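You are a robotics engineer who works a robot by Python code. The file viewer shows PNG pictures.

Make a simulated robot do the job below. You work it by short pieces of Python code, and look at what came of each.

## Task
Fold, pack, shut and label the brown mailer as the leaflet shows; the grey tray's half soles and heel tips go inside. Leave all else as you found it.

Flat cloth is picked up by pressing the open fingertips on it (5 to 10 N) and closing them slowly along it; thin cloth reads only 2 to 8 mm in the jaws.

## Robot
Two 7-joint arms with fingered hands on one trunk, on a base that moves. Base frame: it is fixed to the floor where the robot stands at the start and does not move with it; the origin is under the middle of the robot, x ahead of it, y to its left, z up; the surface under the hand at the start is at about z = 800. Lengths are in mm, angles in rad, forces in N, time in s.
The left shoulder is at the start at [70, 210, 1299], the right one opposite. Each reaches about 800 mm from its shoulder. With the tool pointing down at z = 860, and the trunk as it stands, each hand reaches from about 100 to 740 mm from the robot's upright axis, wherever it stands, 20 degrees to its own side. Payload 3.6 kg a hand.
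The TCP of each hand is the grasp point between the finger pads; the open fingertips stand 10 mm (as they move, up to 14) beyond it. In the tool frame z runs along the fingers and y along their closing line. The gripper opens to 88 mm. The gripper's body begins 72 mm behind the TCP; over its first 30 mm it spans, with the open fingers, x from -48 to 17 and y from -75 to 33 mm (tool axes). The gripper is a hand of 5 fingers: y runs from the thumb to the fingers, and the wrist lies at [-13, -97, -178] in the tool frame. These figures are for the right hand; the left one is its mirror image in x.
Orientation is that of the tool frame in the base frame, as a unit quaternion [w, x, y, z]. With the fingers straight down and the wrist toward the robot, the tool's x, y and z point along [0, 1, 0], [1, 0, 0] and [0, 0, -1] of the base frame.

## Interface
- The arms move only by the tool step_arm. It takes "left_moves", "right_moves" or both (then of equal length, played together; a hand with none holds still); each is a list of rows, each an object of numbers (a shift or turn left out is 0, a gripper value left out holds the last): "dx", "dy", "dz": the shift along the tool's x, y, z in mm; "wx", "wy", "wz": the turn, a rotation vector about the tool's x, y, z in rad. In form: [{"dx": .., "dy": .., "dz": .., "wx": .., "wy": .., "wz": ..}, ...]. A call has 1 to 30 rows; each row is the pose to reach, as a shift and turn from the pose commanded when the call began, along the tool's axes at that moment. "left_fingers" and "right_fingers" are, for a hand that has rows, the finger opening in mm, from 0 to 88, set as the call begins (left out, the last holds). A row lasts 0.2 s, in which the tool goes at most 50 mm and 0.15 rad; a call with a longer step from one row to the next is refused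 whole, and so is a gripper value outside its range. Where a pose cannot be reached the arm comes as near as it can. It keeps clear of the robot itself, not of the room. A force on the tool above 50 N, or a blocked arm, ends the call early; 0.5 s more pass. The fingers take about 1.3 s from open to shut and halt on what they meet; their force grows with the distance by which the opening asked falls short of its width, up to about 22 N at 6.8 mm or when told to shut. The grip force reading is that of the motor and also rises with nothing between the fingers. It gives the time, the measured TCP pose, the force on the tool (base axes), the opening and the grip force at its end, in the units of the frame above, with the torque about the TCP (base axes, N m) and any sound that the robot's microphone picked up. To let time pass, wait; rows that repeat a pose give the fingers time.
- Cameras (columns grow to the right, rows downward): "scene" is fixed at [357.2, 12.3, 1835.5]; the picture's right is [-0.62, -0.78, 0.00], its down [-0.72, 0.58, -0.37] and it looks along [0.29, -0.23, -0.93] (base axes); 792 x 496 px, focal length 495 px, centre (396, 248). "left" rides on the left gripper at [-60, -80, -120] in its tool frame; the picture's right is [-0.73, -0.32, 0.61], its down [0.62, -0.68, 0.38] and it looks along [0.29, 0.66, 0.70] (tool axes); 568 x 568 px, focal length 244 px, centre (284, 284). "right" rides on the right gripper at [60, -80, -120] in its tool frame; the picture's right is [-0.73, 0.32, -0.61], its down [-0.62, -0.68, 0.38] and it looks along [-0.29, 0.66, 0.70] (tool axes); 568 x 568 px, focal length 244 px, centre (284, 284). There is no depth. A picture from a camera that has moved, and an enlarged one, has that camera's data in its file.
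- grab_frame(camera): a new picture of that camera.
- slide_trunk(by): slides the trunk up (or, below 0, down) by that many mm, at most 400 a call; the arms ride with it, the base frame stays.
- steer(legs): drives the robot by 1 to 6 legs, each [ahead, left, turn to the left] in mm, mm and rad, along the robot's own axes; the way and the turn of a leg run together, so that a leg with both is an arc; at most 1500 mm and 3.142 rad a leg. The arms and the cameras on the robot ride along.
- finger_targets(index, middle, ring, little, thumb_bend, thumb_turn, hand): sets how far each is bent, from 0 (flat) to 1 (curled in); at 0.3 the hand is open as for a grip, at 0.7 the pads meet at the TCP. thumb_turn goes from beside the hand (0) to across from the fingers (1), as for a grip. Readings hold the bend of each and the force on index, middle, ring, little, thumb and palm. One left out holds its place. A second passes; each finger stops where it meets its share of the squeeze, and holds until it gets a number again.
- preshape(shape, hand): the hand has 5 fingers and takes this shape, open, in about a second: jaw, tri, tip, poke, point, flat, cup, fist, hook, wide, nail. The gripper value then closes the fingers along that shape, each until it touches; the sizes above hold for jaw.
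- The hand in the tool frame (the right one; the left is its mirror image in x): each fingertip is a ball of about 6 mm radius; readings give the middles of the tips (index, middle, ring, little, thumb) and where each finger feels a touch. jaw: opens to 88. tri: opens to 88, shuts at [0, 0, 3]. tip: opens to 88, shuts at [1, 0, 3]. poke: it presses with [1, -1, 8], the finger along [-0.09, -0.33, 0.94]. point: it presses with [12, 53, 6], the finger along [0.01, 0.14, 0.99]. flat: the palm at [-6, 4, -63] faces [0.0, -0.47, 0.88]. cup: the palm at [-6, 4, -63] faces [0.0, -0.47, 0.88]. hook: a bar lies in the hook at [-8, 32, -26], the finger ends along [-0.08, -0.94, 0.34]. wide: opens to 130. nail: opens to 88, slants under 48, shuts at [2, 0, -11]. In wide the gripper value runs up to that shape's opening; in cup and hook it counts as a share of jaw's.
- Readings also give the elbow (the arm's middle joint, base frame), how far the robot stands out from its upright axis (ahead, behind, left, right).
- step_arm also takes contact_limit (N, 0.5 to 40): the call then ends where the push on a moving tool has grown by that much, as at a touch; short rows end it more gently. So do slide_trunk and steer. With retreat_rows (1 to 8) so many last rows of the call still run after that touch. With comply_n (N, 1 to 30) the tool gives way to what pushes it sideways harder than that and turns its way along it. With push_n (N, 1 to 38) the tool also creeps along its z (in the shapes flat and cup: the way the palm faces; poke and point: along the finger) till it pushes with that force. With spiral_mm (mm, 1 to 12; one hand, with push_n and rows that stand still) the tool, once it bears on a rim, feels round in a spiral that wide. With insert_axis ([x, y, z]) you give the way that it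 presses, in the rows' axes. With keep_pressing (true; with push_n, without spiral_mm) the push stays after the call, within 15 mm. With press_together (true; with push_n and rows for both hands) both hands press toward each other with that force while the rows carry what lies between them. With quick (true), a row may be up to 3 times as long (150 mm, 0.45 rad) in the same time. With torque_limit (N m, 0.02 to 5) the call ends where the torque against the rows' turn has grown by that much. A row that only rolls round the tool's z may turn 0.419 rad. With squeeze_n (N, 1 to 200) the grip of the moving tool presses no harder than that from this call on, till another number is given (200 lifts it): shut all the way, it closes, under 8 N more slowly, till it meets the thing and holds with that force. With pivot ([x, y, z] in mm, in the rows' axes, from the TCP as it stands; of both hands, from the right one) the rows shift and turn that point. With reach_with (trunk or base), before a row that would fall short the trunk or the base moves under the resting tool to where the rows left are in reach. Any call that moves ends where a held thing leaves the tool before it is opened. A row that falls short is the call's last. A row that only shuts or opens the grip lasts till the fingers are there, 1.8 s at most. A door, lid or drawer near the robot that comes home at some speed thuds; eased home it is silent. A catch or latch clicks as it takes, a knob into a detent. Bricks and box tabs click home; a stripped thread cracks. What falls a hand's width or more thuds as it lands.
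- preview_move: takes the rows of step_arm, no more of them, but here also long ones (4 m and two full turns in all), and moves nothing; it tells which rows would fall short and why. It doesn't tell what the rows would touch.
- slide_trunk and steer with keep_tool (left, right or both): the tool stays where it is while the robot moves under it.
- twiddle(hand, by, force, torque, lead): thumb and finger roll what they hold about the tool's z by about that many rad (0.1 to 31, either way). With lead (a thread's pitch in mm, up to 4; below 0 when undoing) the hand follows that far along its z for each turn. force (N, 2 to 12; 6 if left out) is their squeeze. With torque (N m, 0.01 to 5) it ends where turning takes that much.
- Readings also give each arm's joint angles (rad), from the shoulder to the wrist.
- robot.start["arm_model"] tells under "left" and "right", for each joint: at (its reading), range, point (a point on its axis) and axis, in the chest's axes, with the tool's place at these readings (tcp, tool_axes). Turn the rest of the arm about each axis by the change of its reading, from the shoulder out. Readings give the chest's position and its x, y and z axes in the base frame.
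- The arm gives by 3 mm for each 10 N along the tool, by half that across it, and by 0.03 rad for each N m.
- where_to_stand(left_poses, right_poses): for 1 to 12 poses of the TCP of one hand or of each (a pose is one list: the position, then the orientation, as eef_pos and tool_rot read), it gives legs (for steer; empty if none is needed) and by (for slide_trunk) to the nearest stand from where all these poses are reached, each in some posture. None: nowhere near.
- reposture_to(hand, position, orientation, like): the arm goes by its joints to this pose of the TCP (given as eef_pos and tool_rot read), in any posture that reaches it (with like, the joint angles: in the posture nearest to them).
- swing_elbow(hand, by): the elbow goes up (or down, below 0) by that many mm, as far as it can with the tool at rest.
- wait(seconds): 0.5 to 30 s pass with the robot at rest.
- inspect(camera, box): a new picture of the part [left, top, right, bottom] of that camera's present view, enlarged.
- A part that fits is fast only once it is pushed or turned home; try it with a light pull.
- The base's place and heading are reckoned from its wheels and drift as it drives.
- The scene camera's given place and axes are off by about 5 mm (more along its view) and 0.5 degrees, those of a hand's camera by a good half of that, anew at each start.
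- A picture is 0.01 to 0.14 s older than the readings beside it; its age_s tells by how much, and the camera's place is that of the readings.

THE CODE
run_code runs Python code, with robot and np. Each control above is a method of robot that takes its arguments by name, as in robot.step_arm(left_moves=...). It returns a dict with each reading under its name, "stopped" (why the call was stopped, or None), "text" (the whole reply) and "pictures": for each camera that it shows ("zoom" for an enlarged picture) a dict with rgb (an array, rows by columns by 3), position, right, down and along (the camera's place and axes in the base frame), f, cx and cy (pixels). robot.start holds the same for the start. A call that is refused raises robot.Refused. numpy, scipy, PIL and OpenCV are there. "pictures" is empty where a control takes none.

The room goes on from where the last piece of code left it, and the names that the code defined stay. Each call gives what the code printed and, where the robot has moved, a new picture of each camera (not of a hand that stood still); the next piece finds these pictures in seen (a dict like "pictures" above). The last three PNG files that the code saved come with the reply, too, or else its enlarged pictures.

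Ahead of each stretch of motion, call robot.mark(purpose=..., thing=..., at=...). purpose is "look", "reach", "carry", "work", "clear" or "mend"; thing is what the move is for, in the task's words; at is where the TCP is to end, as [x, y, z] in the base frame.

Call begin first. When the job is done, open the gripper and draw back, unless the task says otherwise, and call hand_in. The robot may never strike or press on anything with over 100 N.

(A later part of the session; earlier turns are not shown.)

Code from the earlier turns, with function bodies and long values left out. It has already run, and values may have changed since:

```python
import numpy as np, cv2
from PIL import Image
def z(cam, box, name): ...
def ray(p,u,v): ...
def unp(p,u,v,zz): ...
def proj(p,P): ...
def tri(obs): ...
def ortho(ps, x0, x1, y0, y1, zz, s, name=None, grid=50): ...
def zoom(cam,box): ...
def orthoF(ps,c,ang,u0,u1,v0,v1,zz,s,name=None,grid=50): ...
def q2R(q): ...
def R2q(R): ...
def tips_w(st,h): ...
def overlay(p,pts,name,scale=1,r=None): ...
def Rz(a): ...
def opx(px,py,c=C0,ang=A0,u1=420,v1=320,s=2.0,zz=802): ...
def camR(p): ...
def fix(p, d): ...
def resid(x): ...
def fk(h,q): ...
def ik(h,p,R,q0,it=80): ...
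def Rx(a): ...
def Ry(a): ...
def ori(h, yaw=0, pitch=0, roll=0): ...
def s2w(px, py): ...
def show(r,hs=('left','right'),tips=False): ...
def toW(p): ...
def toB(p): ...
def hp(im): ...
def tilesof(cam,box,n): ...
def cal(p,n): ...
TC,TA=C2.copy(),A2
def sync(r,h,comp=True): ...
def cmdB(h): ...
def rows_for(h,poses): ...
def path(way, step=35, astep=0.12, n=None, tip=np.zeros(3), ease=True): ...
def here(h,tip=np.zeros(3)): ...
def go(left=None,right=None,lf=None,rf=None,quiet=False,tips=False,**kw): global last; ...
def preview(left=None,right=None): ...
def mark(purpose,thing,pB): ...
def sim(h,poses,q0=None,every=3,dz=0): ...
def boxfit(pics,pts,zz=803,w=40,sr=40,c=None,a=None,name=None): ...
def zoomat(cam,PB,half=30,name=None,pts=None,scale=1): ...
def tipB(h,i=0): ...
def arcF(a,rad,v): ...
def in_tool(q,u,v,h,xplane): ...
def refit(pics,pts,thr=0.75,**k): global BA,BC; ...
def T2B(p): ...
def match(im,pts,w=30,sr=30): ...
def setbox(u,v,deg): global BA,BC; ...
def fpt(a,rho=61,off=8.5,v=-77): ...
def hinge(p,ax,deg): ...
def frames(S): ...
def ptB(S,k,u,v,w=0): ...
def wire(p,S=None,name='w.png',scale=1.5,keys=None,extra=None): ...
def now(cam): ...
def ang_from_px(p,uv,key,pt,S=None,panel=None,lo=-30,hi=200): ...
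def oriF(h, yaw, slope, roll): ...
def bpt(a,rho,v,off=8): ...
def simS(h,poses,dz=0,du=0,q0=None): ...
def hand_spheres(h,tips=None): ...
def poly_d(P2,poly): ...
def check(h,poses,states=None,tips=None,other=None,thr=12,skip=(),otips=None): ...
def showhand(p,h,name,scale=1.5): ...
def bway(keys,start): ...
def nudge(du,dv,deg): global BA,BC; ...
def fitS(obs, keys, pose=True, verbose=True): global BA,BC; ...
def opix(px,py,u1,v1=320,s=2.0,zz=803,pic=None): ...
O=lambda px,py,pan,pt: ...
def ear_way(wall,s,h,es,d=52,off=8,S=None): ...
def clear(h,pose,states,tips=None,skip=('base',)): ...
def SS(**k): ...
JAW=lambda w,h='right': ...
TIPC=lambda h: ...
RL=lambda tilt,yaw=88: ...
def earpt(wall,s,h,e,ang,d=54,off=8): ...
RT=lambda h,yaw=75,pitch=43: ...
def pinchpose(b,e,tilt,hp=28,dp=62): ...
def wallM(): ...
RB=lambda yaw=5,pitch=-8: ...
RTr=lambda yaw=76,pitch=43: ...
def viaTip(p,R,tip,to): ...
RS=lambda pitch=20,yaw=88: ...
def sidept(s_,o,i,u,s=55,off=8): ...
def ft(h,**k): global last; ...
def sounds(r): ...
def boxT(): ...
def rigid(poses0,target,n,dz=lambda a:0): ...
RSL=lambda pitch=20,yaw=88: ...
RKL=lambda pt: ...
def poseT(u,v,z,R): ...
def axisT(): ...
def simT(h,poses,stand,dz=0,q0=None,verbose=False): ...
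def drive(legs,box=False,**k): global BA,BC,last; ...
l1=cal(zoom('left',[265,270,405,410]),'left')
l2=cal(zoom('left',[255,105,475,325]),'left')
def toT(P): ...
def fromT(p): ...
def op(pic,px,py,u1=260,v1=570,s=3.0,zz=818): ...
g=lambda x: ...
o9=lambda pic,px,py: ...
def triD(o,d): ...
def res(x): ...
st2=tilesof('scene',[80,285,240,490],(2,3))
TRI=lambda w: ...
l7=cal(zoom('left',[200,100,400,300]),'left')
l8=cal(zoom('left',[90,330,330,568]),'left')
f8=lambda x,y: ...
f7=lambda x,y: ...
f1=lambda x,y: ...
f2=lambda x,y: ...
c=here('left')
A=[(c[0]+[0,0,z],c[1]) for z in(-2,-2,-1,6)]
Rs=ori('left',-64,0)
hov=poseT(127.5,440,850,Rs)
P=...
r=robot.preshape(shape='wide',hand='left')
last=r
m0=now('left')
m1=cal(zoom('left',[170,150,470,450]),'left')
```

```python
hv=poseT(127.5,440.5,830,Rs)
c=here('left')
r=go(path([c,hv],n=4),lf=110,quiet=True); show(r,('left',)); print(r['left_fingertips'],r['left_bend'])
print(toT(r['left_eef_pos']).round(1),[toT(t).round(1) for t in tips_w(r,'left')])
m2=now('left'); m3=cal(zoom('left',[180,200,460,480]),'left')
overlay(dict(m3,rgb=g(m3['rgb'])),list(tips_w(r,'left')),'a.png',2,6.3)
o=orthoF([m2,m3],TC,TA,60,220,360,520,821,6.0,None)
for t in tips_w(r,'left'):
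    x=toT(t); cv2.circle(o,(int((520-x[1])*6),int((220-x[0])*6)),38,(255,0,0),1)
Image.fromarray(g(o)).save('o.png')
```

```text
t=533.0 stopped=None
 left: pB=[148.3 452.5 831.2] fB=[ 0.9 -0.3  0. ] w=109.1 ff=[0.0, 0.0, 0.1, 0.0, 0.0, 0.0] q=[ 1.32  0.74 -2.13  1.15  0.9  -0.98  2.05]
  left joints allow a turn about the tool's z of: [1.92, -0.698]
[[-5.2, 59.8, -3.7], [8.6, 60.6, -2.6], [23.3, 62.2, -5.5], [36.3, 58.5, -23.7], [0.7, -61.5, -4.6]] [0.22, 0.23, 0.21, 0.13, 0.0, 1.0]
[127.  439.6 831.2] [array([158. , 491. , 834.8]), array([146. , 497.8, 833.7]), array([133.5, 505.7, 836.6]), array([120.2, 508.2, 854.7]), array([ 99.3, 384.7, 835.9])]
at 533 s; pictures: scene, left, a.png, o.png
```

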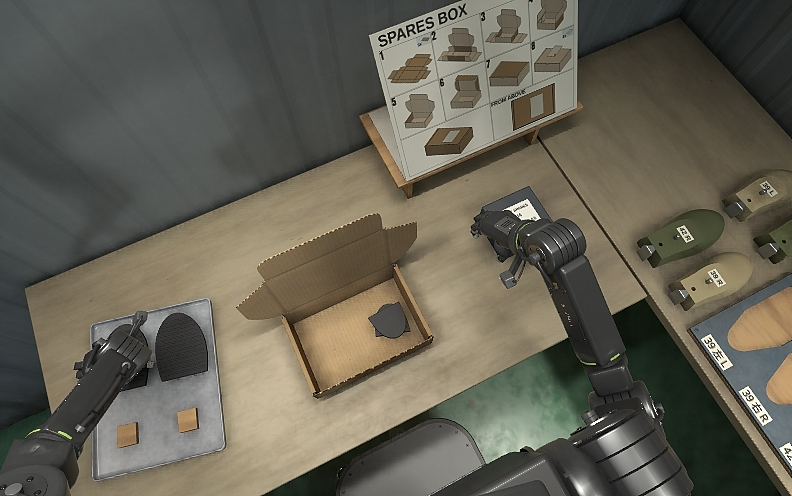

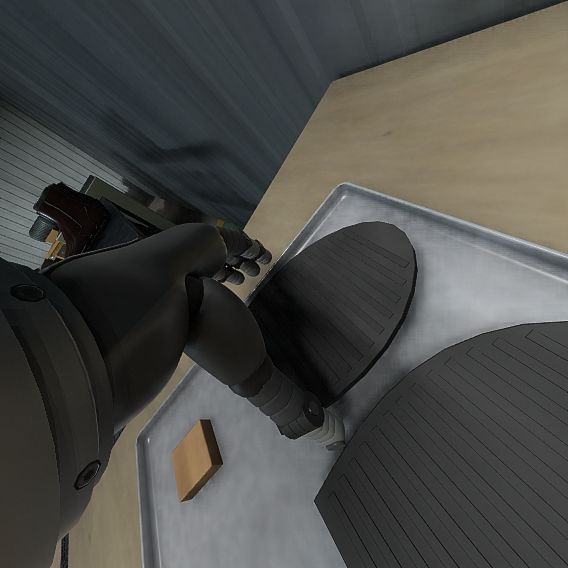

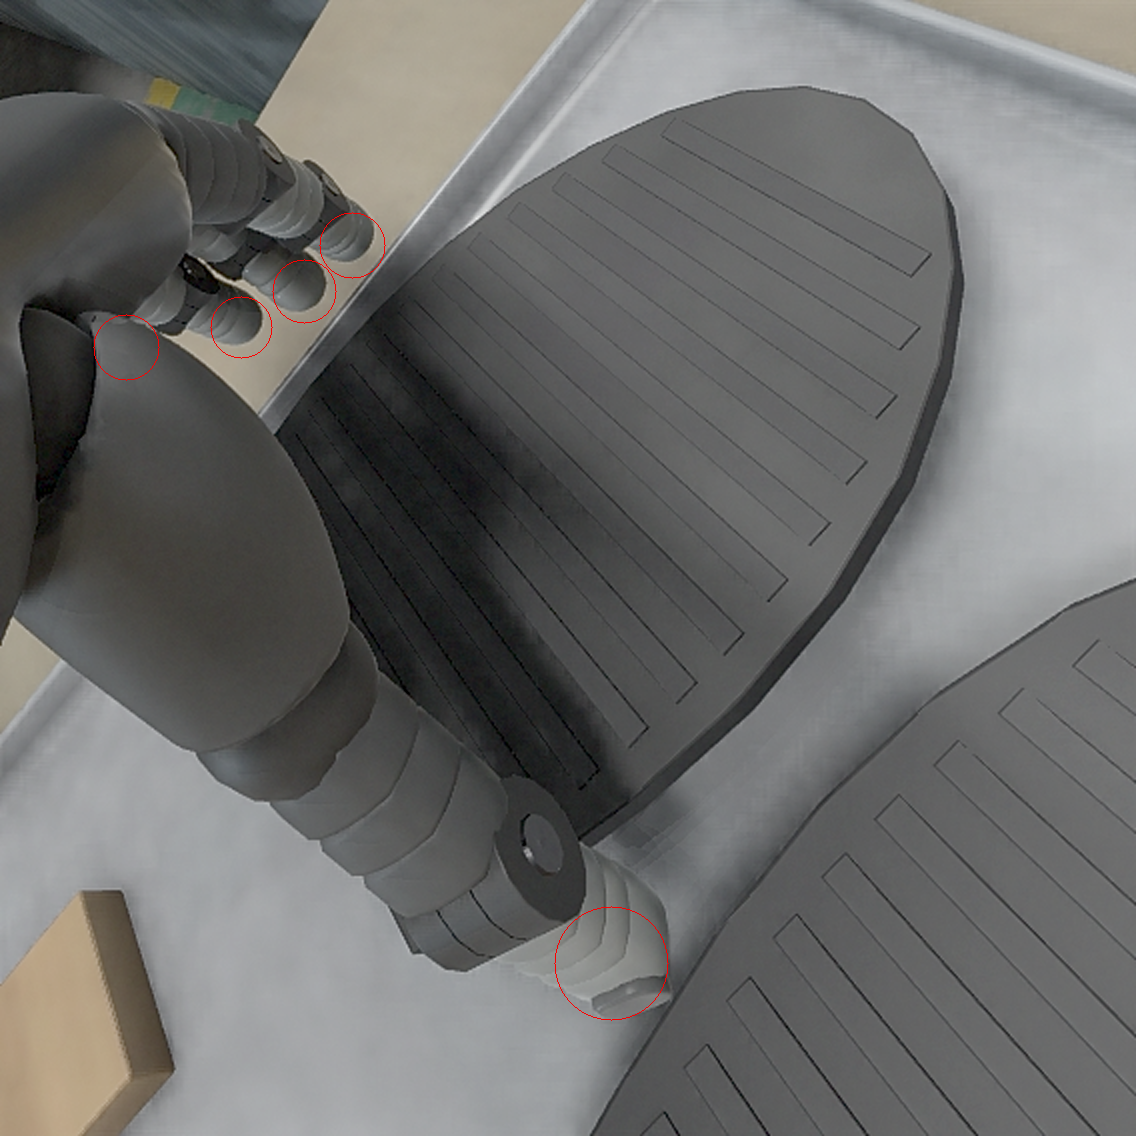

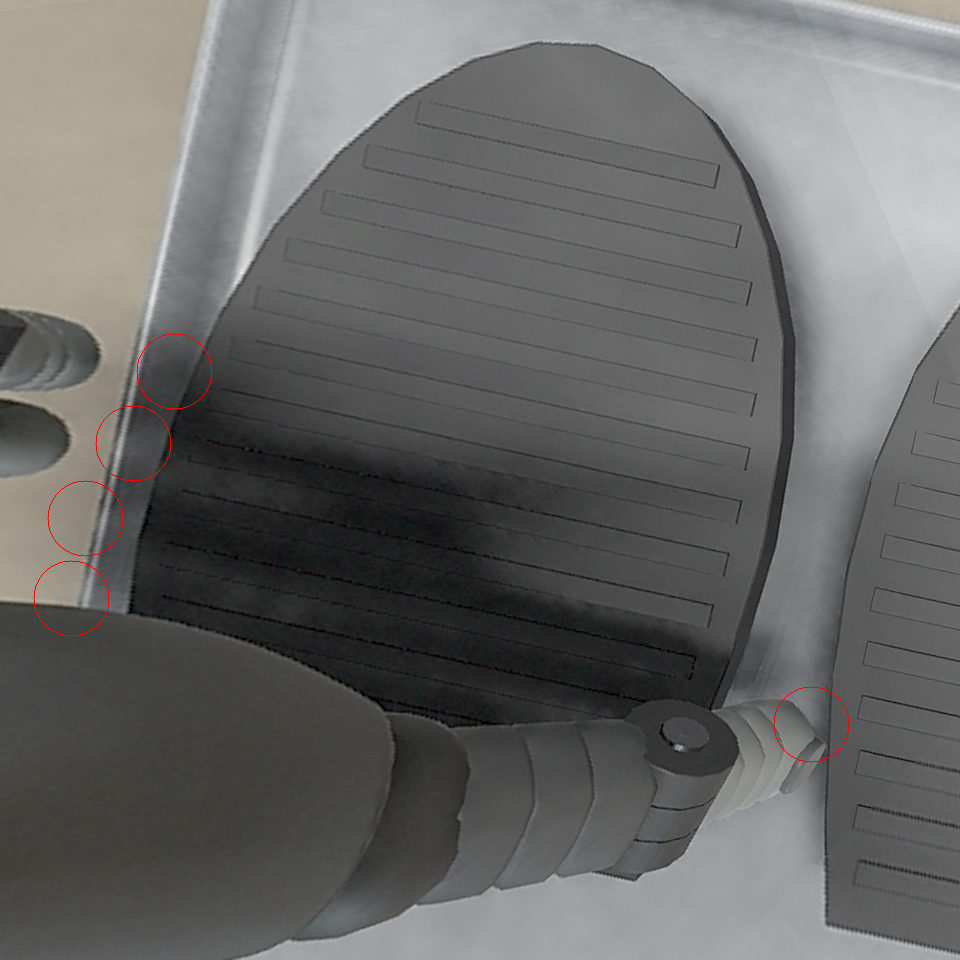

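```python
sync(last,'left')
Rs=ori('left',-68,0); gT=np.array([131.6,444.7,816.5]); gp=poseT(*gT,Rs)
r=go([(gp[0]+[-1,-3,12],ori('left',-66)),(gp[0]+[0,0,9],Rs),(gp[0]+[0,0,7],Rs),(gp[0]+[0,0,6.5],Rs)],lf=107,quiet=True); show(r,('left',)); print(r['left_fingertips'],r['left_bend'])
def lookS(u0,u1,v0,v1):
    print(toT(last['left_eef_pos']).round(1),[toT(t).round(1) for t in tips_w(last,'left')])
    m2=now('left'); m3=cal(zoom('left',[180,200,460,480]),'left')
    overlay(dict(m3,rgb=g(m3['rgb'])),list(tips_w(last,'left')),'a.png',2,6.)
    o=orthoF([m2,m3],TC,TA,u0,u1,v0,v1,821,6.0,None)
    for t in tips_w(last,'left'):
        x=toT(t); cv2.circle(o,(int((v1-x[1])*6),int((u1-x[0])*6)),36,(255,0,0),1)
    Image.fromarray(g(o)).save('o.png')
lookS(60,220,360,520)
```

```text
t=534.3 stopped=None
 left: pB=[153.4 457.2 822.1] fB=[-1.1  0.3 -0.1] w=107.0 ff=[0.1, 0.0, 0.0, 0.0, 0.0, 0.0] q=[ 1.28  0.68 -2.11  1.04  0.95 -1.    2.05]
  left joints allow a turn about the tool's z of: [1.92, -0.524]
[[-4.7, 58.8, -2.8], [8.9, 58.8, -1.6], [22.9, 60.0, -5.6], [36.6, 57.0, -22.7], [-0.6, -60.0, -4.1]] [0.24, 0.24, 0.22, 0.15, 0.02, 1.0]
[132.1 444.4 822.1] [array([158. , 497.4, 825. ]), array([145.3, 502.4, 823.9]), array([132.8, 508.6, 828. ]), array([119. , 510.7, 845.1]), array([110.8, 388.3, 826. ])]
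at 534 s; pictures: scene, left, a.png, o.png
```

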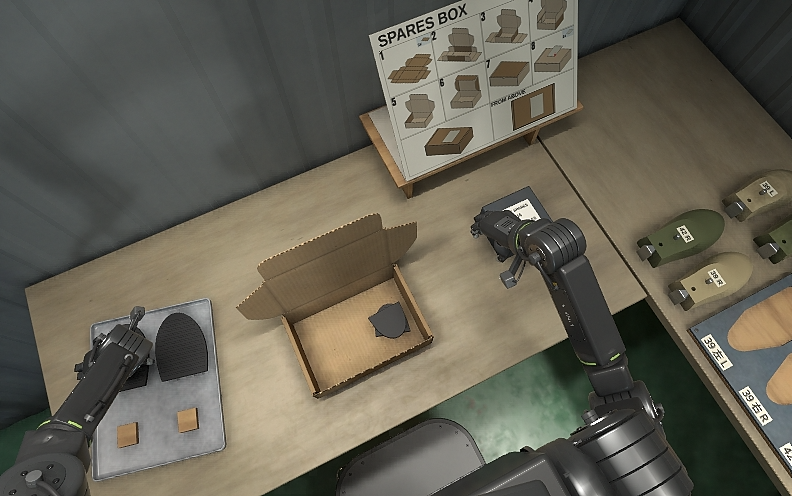

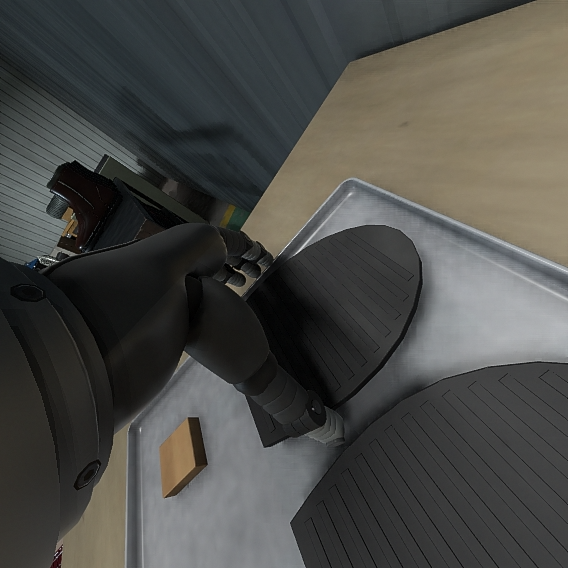

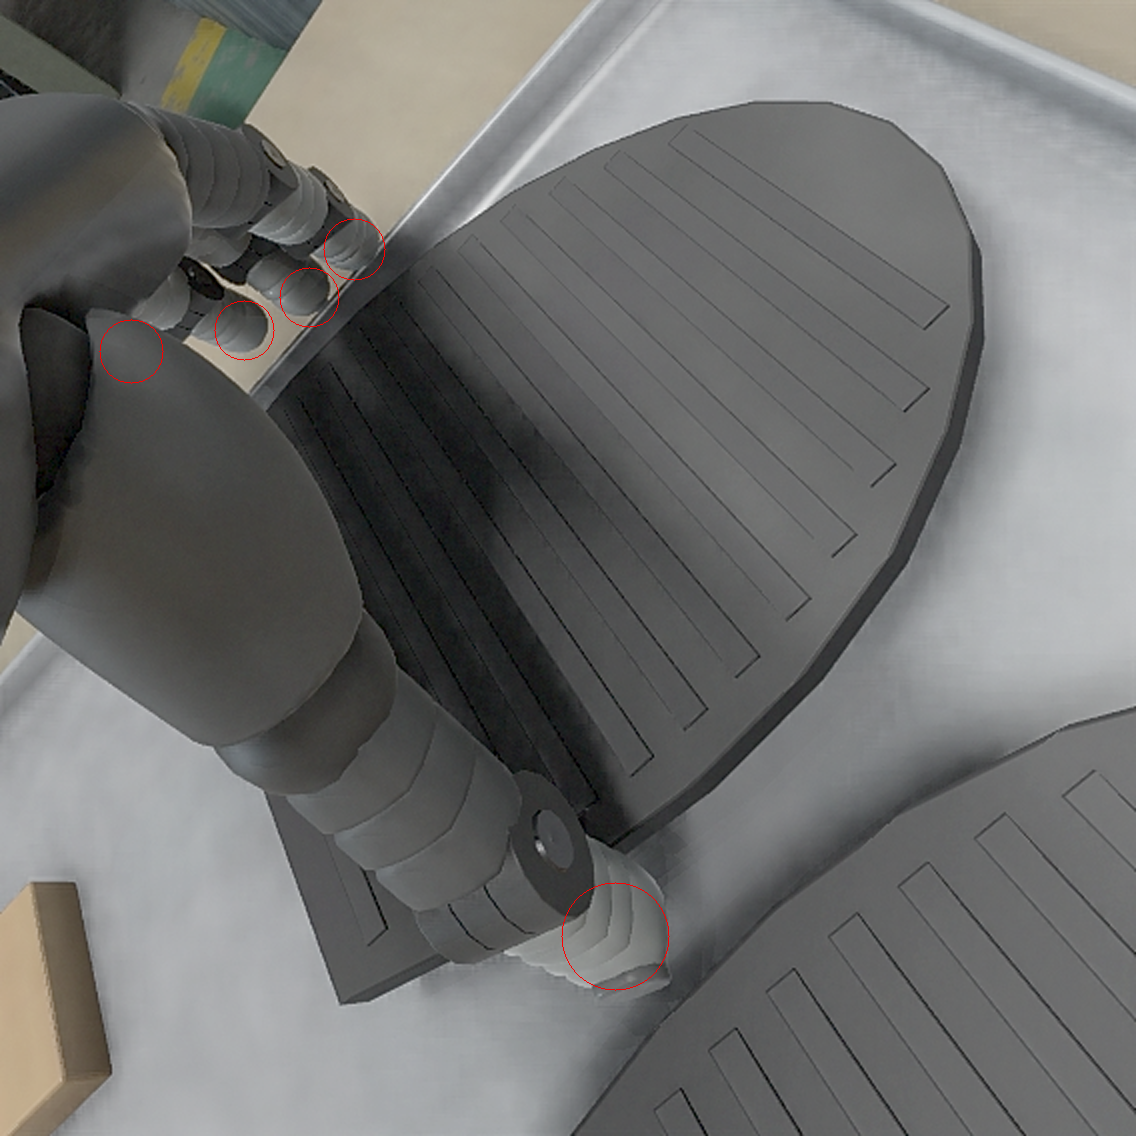

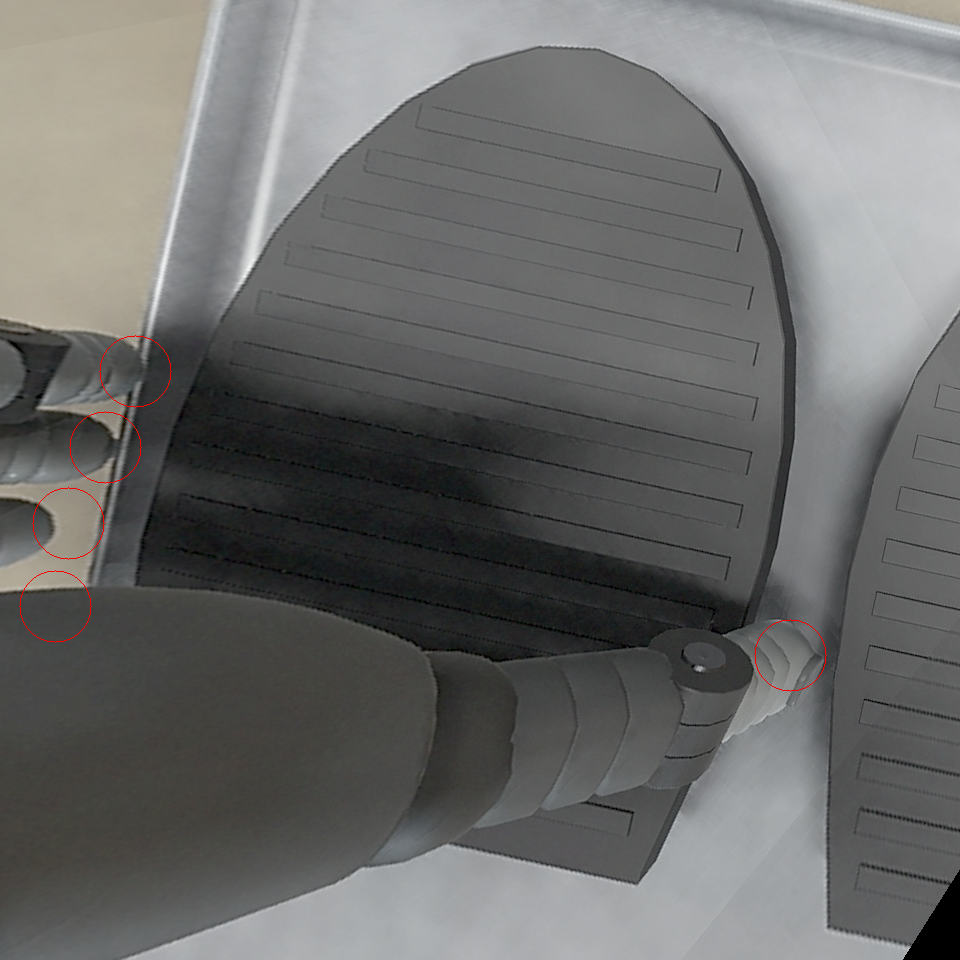

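```python
m3=cal(zoom('left',[180,200,460,480]),'left')
def toolpt(p,u,v,x,h='left'):
    Rw=q2R(last[h+'_tool_rot']); o=Rw.T@(p['position']-np.array(last[h+'_eef_pos'])); d=Rw.T@ray(p,u,v); return (o+d*(x-o[0])/d[0]).round(1)
for x in(-7,-8.5): print('thumb IP',toolpt(m3,552/2,838/2,x))
for x in(-10.5,-12): print('index DIP',toolpt(m3,334/2,187/2,x),'PIP',toolpt(m3,272/2,152/2,x-1.5))
z1=cal(zoom('left',[215,220,285,290]),'left'); Image.fromarray(g(cv2.resize(z1['rgb'],None,fx=1.6,fy=1.6))).save('a.png')
z2=cal(zoom('left',[270,375,360,465]),'left'); Image.fromarray(g(cv2.resize(z2['rgb'],None,fx=1.6,fy=1.6))).save('b.png')
z3=cal(zoom('scene',[60,330,140,410]),'scene'); Image.fromarray(g(cv2.resize(z3['rgb'],None,fx=1.6,fy=1.6))).save('c.png')
```

```text
thumb IP [ -7.  -52.8 -21.3]
thumb IP [ -8.5 -53.6 -24.2]
index DIP [-10.5  64.  -12.6] PIP [-12.   55.3 -32.5]
index DIP [-12.   59.5 -15.9] PIP [-13.5  51.  -35.3]
at 534 s; pictures: a.png, b.png, c.png
```

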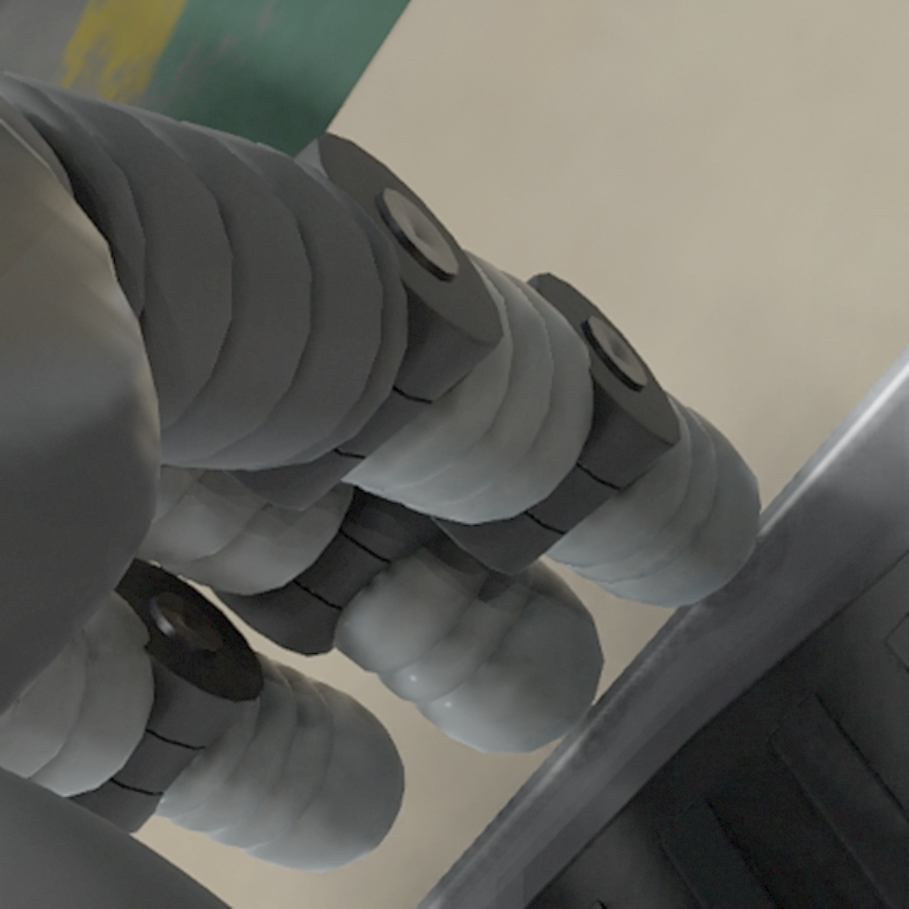

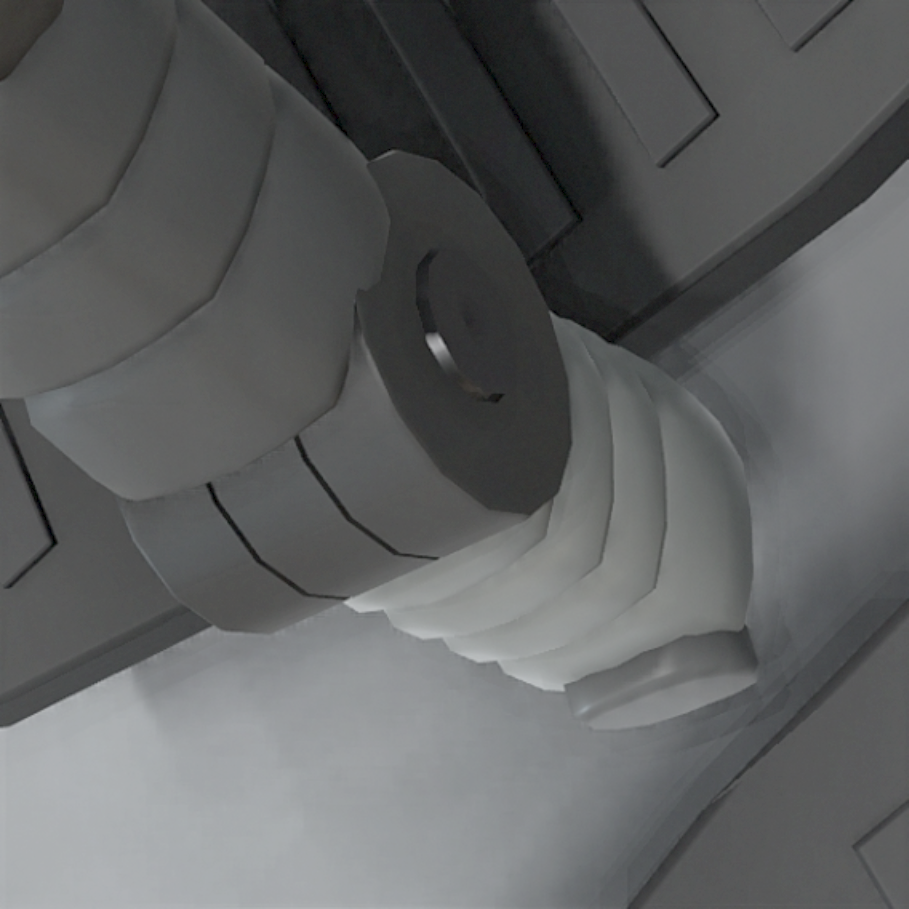

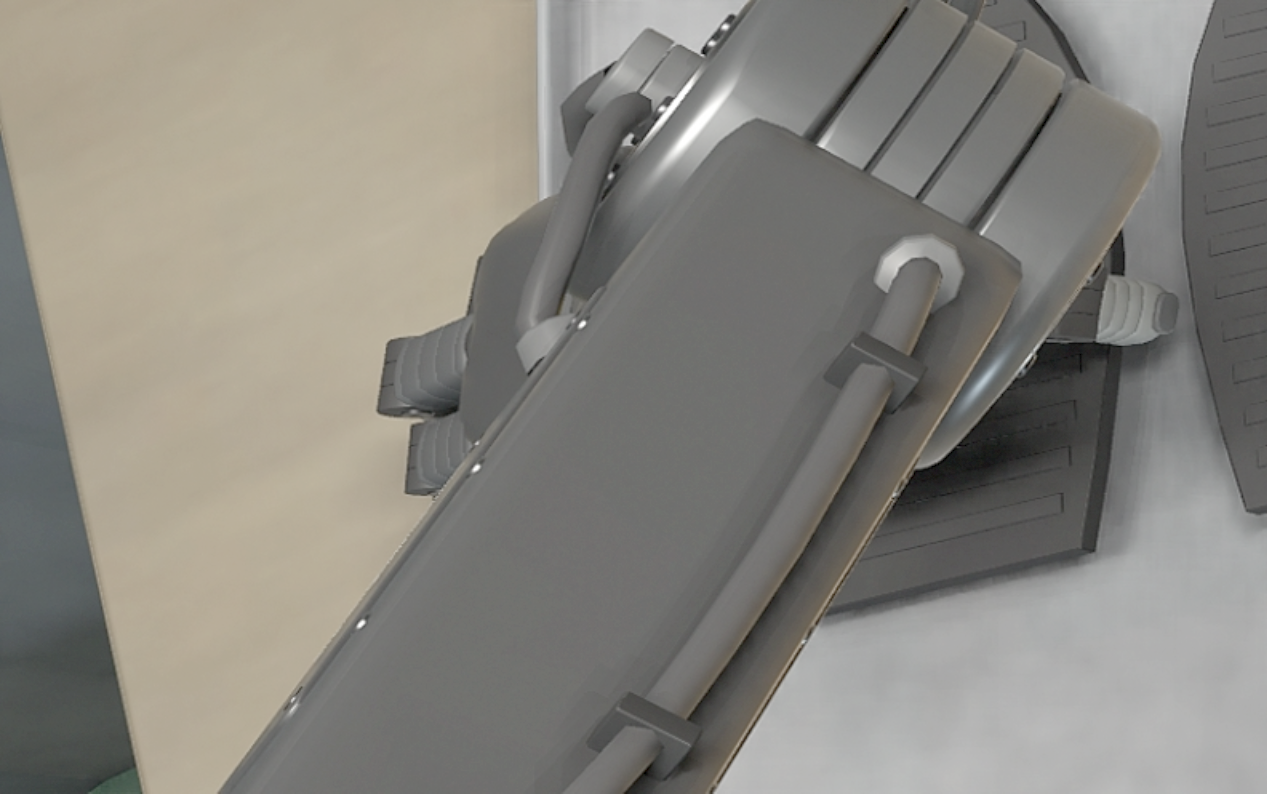

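```python
Rs=ori('left',-68,2.5); gp=poseT(131.3,444.0,815.2,Rs)
c=here('left')
r=go(path([c,gp],n=5,ease=False)+[gp],contact_limit=3.5,quiet=True); show(r,('left',))
lookS(60,220,360,520)
```

```text
t=535.6 stopped=None
 left: pB=[153.1 456.5 815.2] fB=[-0.6  0.5  0. ] w=107.0 ff=[0.0, 0.3, 0.0, 0.0, 0.1, 0.0] q=[ 1.26  0.66 -2.12  1.03  0.9  -1.    2.1 ]
  left joints allow a turn about the tool's z of: [1.92, -0.524]
[131.8 443.7 815.2] [array([157.9, 496.4, 820.6]), array([145.3, 501.5, 819.5]), array([132.7, 507.6, 823.6]), array([118.6, 509.2, 840.6]), array([110. , 387.6, 816.6])]
at 536 s; pictures: scene, left, a.png, o.png
```

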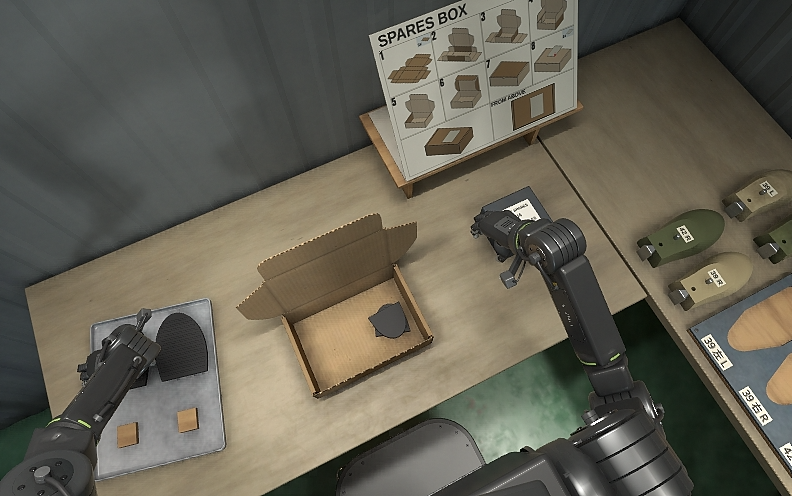

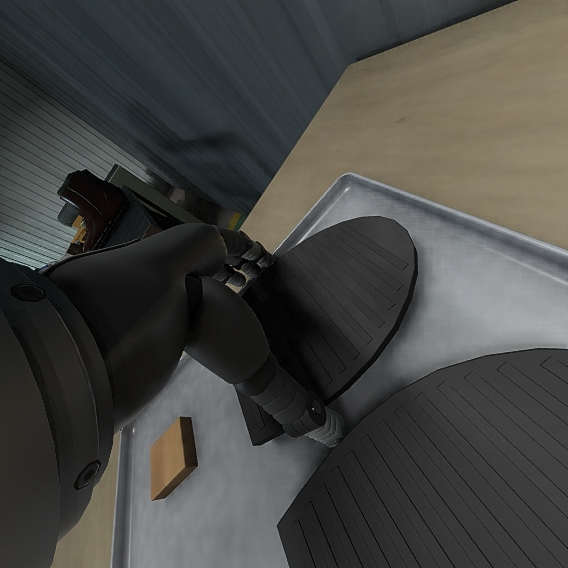

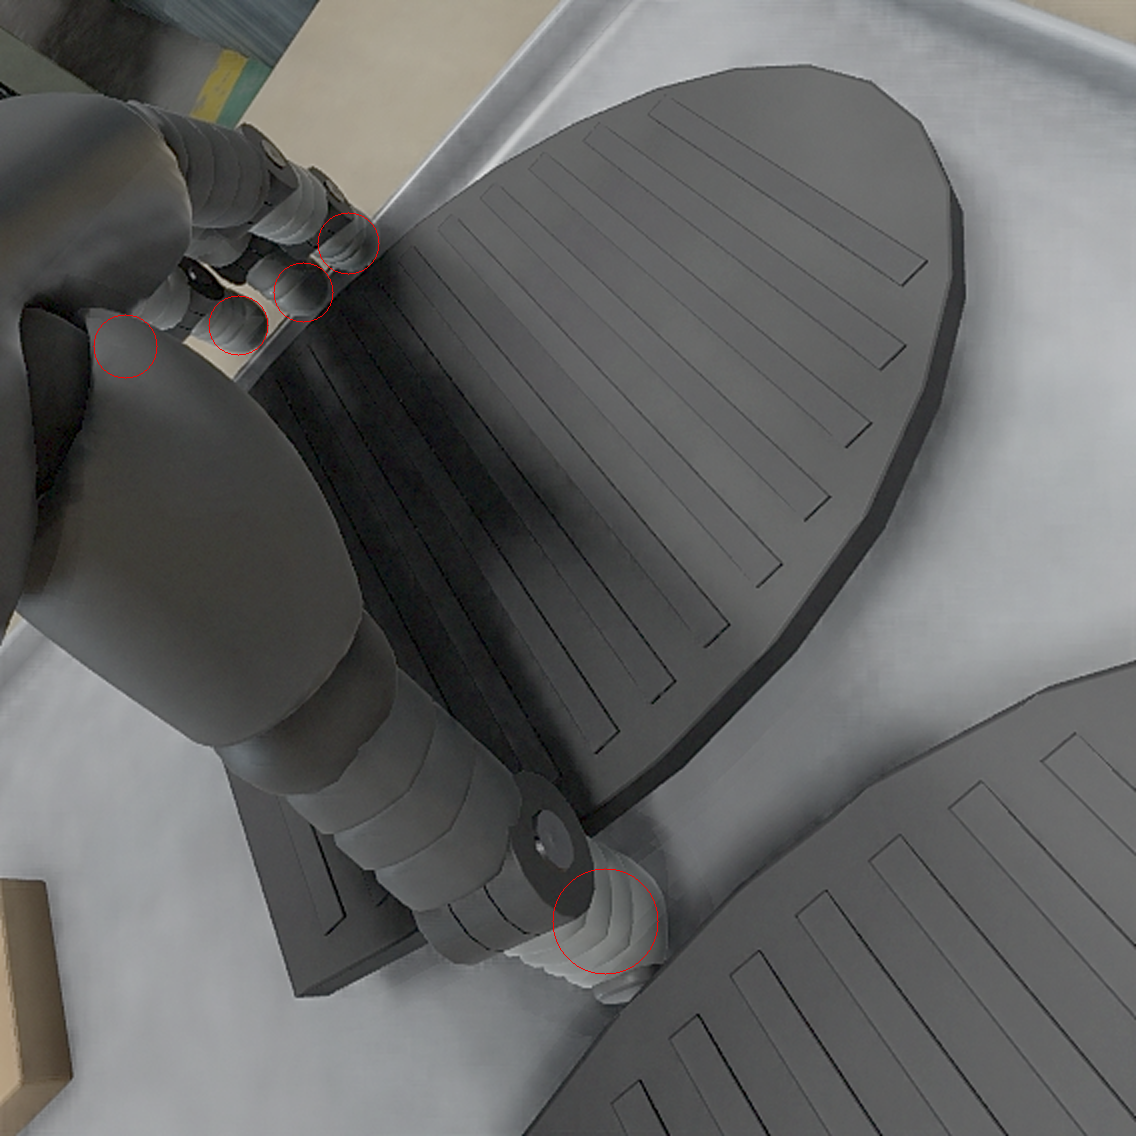

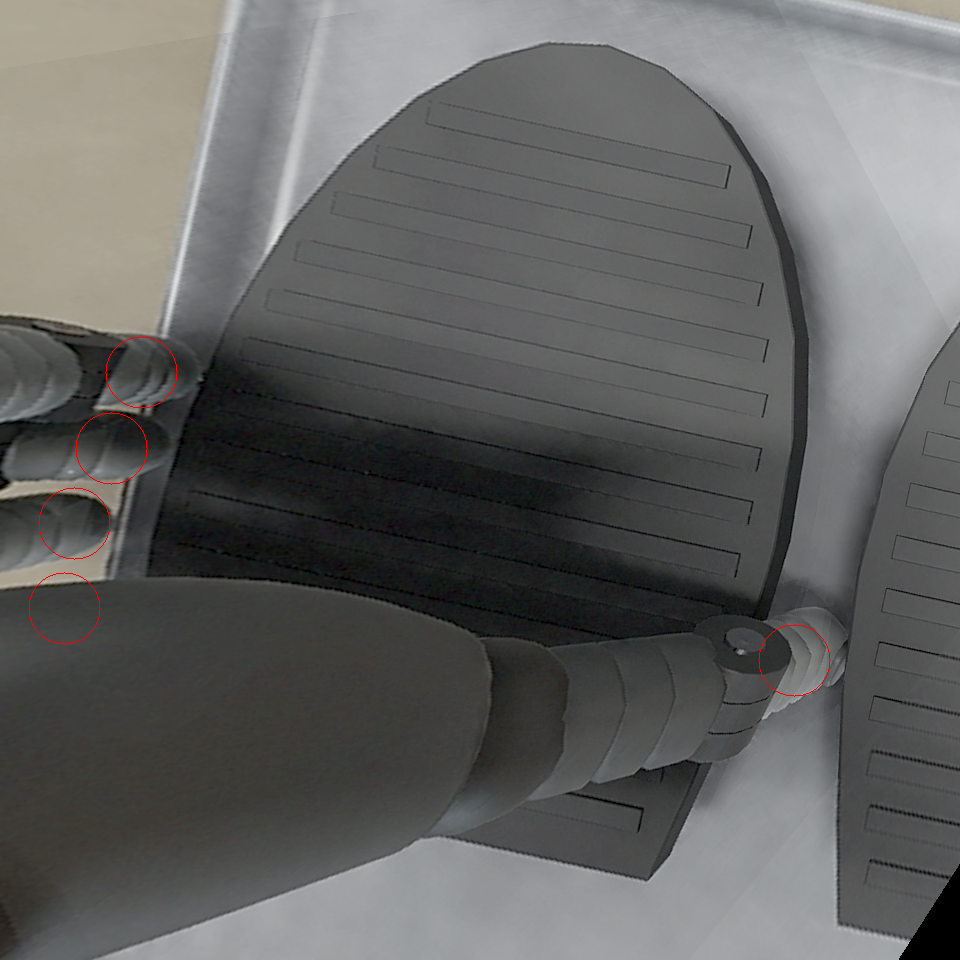

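```python
c=cmdB('left')
r=go([(c[0]-[0,0,z],c[1]) for z in(0,0.3,0.6,0.8,0.8,0.8)],lf=0,squeeze_n=10,quiet=True); show(r,('left',)); print(r['left_fingertips'],r['left_finger_force'])
lookS(60,220,360,520)
```

```text
t=537.6 stopped=None
 left: pB=[151.3 455.6 814.3] fB=[-1.2 -1.7  2.3] w=97.9 ff=[3.9, 4.6, 3.0, 0.0, 13.7, 0.0] q=[ 1.26  0.66 -2.12  1.03  0.9  -1.    2.1 ]
  left_mean force: [-0.6, -0.25, 2.14]
  left_touch: [[-4.9, 50.7, -3.2], [9.3, 50.5, 1.7], [22.4, 47.4, -2.0], None, [-0.7, -49.6, -6.9]]
  right_mean force: [0.02, -0.13, 0.03]
  left joints allow a turn about the tool's z of: [1.92, -0.524]
[[-5.0, 54.8, -0.4], [10.4, 54.6, 1.9], [24.0, 52.2, 0.1], [36.7, 47.5, -15.8], [-1.1, -55.3, -0.2]] 10.7
[130.  442.7 814.3] [array([155. , 491.6, 817.1]), array([140.7, 497.3, 814.9]), array([127.1, 500. , 816.6]), array([113.4, 499.7, 832.3]), array([110.5, 391. , 812. ])]
at 538 s; pictures: scene, left, a.png, o.png
```

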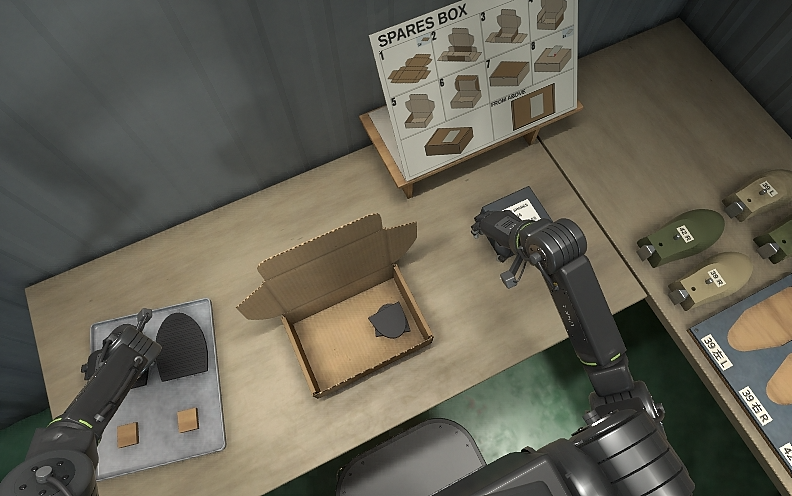

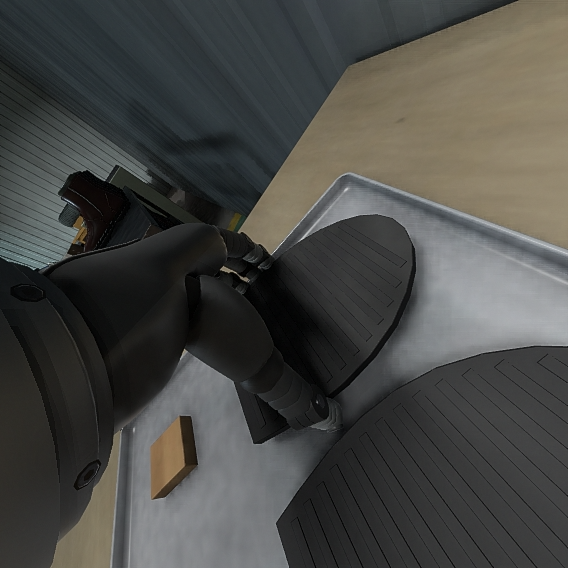

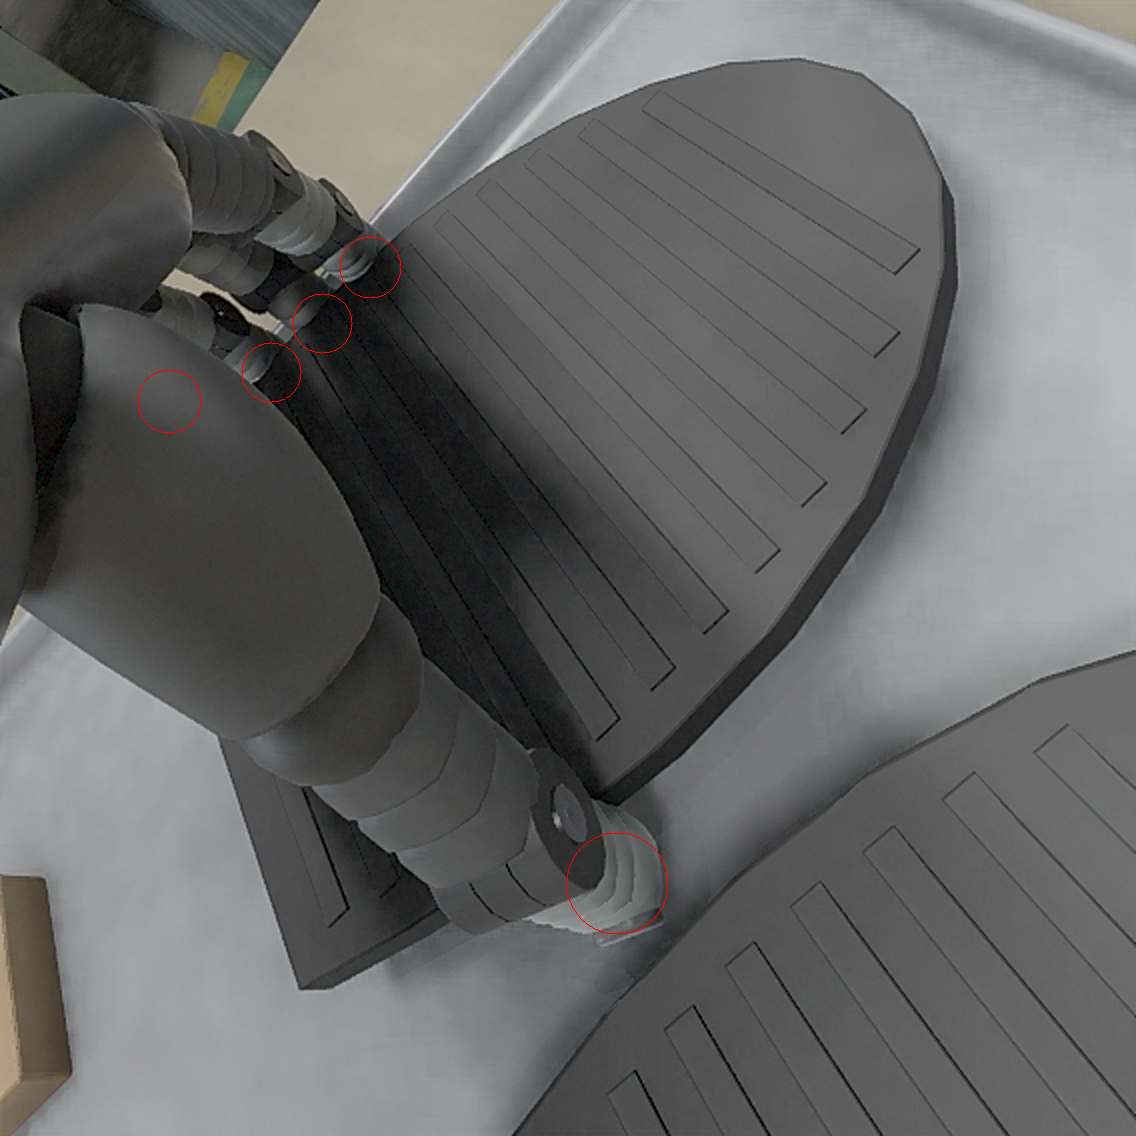

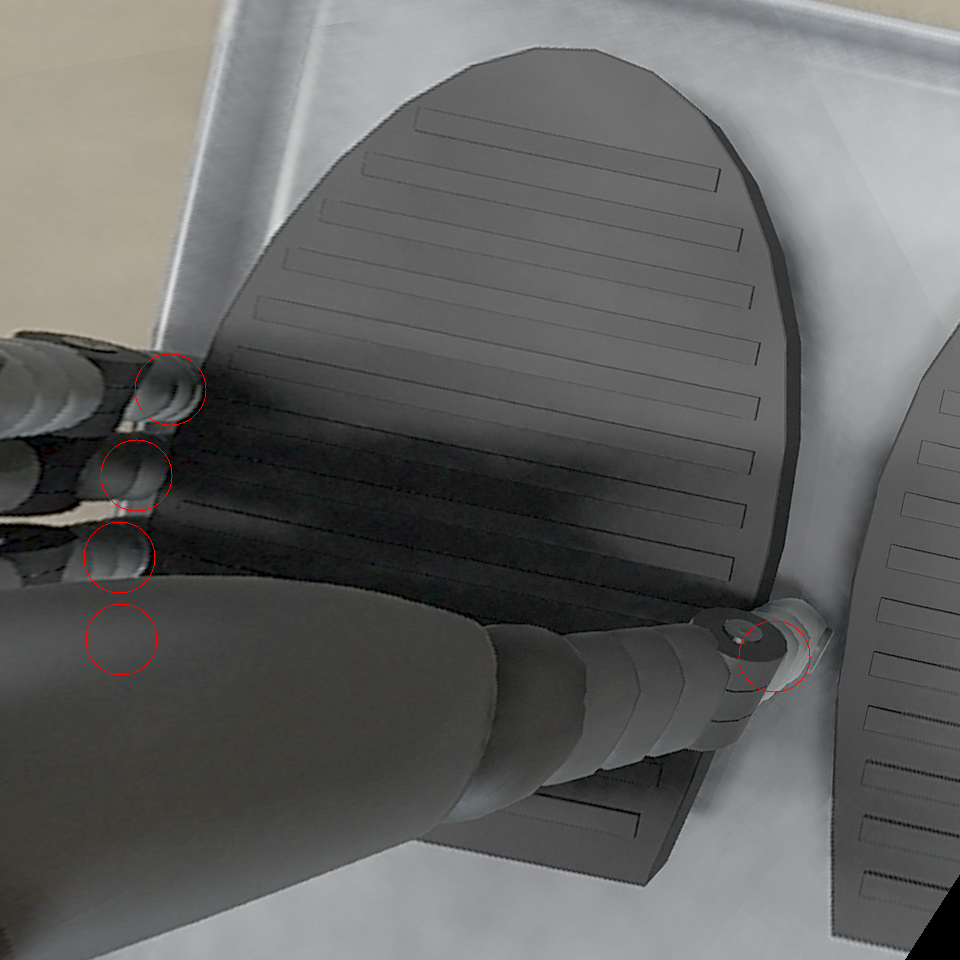

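```python
c=cmdB('left')
mark('carry','half sole',[0,48,815])
r=go([(c[0]+[0,0,z],c[1]) for z in(2,7,14,20,22)],quiet=True); show(r,('left',)); print(r['left_fingertips'],r['left_finger_force'])
g0=cal(zoom('left',[180,200,460,480]),'left'); Image.fromarray(g(cv2.resize(g0['rgb'],None,fx=2,fy=2))).save('a.png')
```

```text
t=539.1 stopped=None
 left: pB=[152.  456.5 835.9] fB=[-0.   0.2 -0.4] w=98.6 ff=[3.1, 5.9, 3.5, 0.0, 12.8, 0.0] q=[ 1.31  0.71 -2.11  1.12  0.88 -1.05  2.1 ]
  left_touch: [[-4.3, 49.8, -1.8], [9.2, 48.3, 2.0], [22.5, 48.9, -1.4], None, [-0.9, -51.1, -7.2]]
  left joints allow a turn about the tool's z of: [2.094, -0.698]
[[-4.7, 54.5, -1.1], [8.9, 52.9, 1.9], [23.3, 52.2, 0.5], [36.7, 47.5, -15.8], [0.7, -55.2, -1.7]] 10.3
at 539 s; pictures: scene, left, a.png
```

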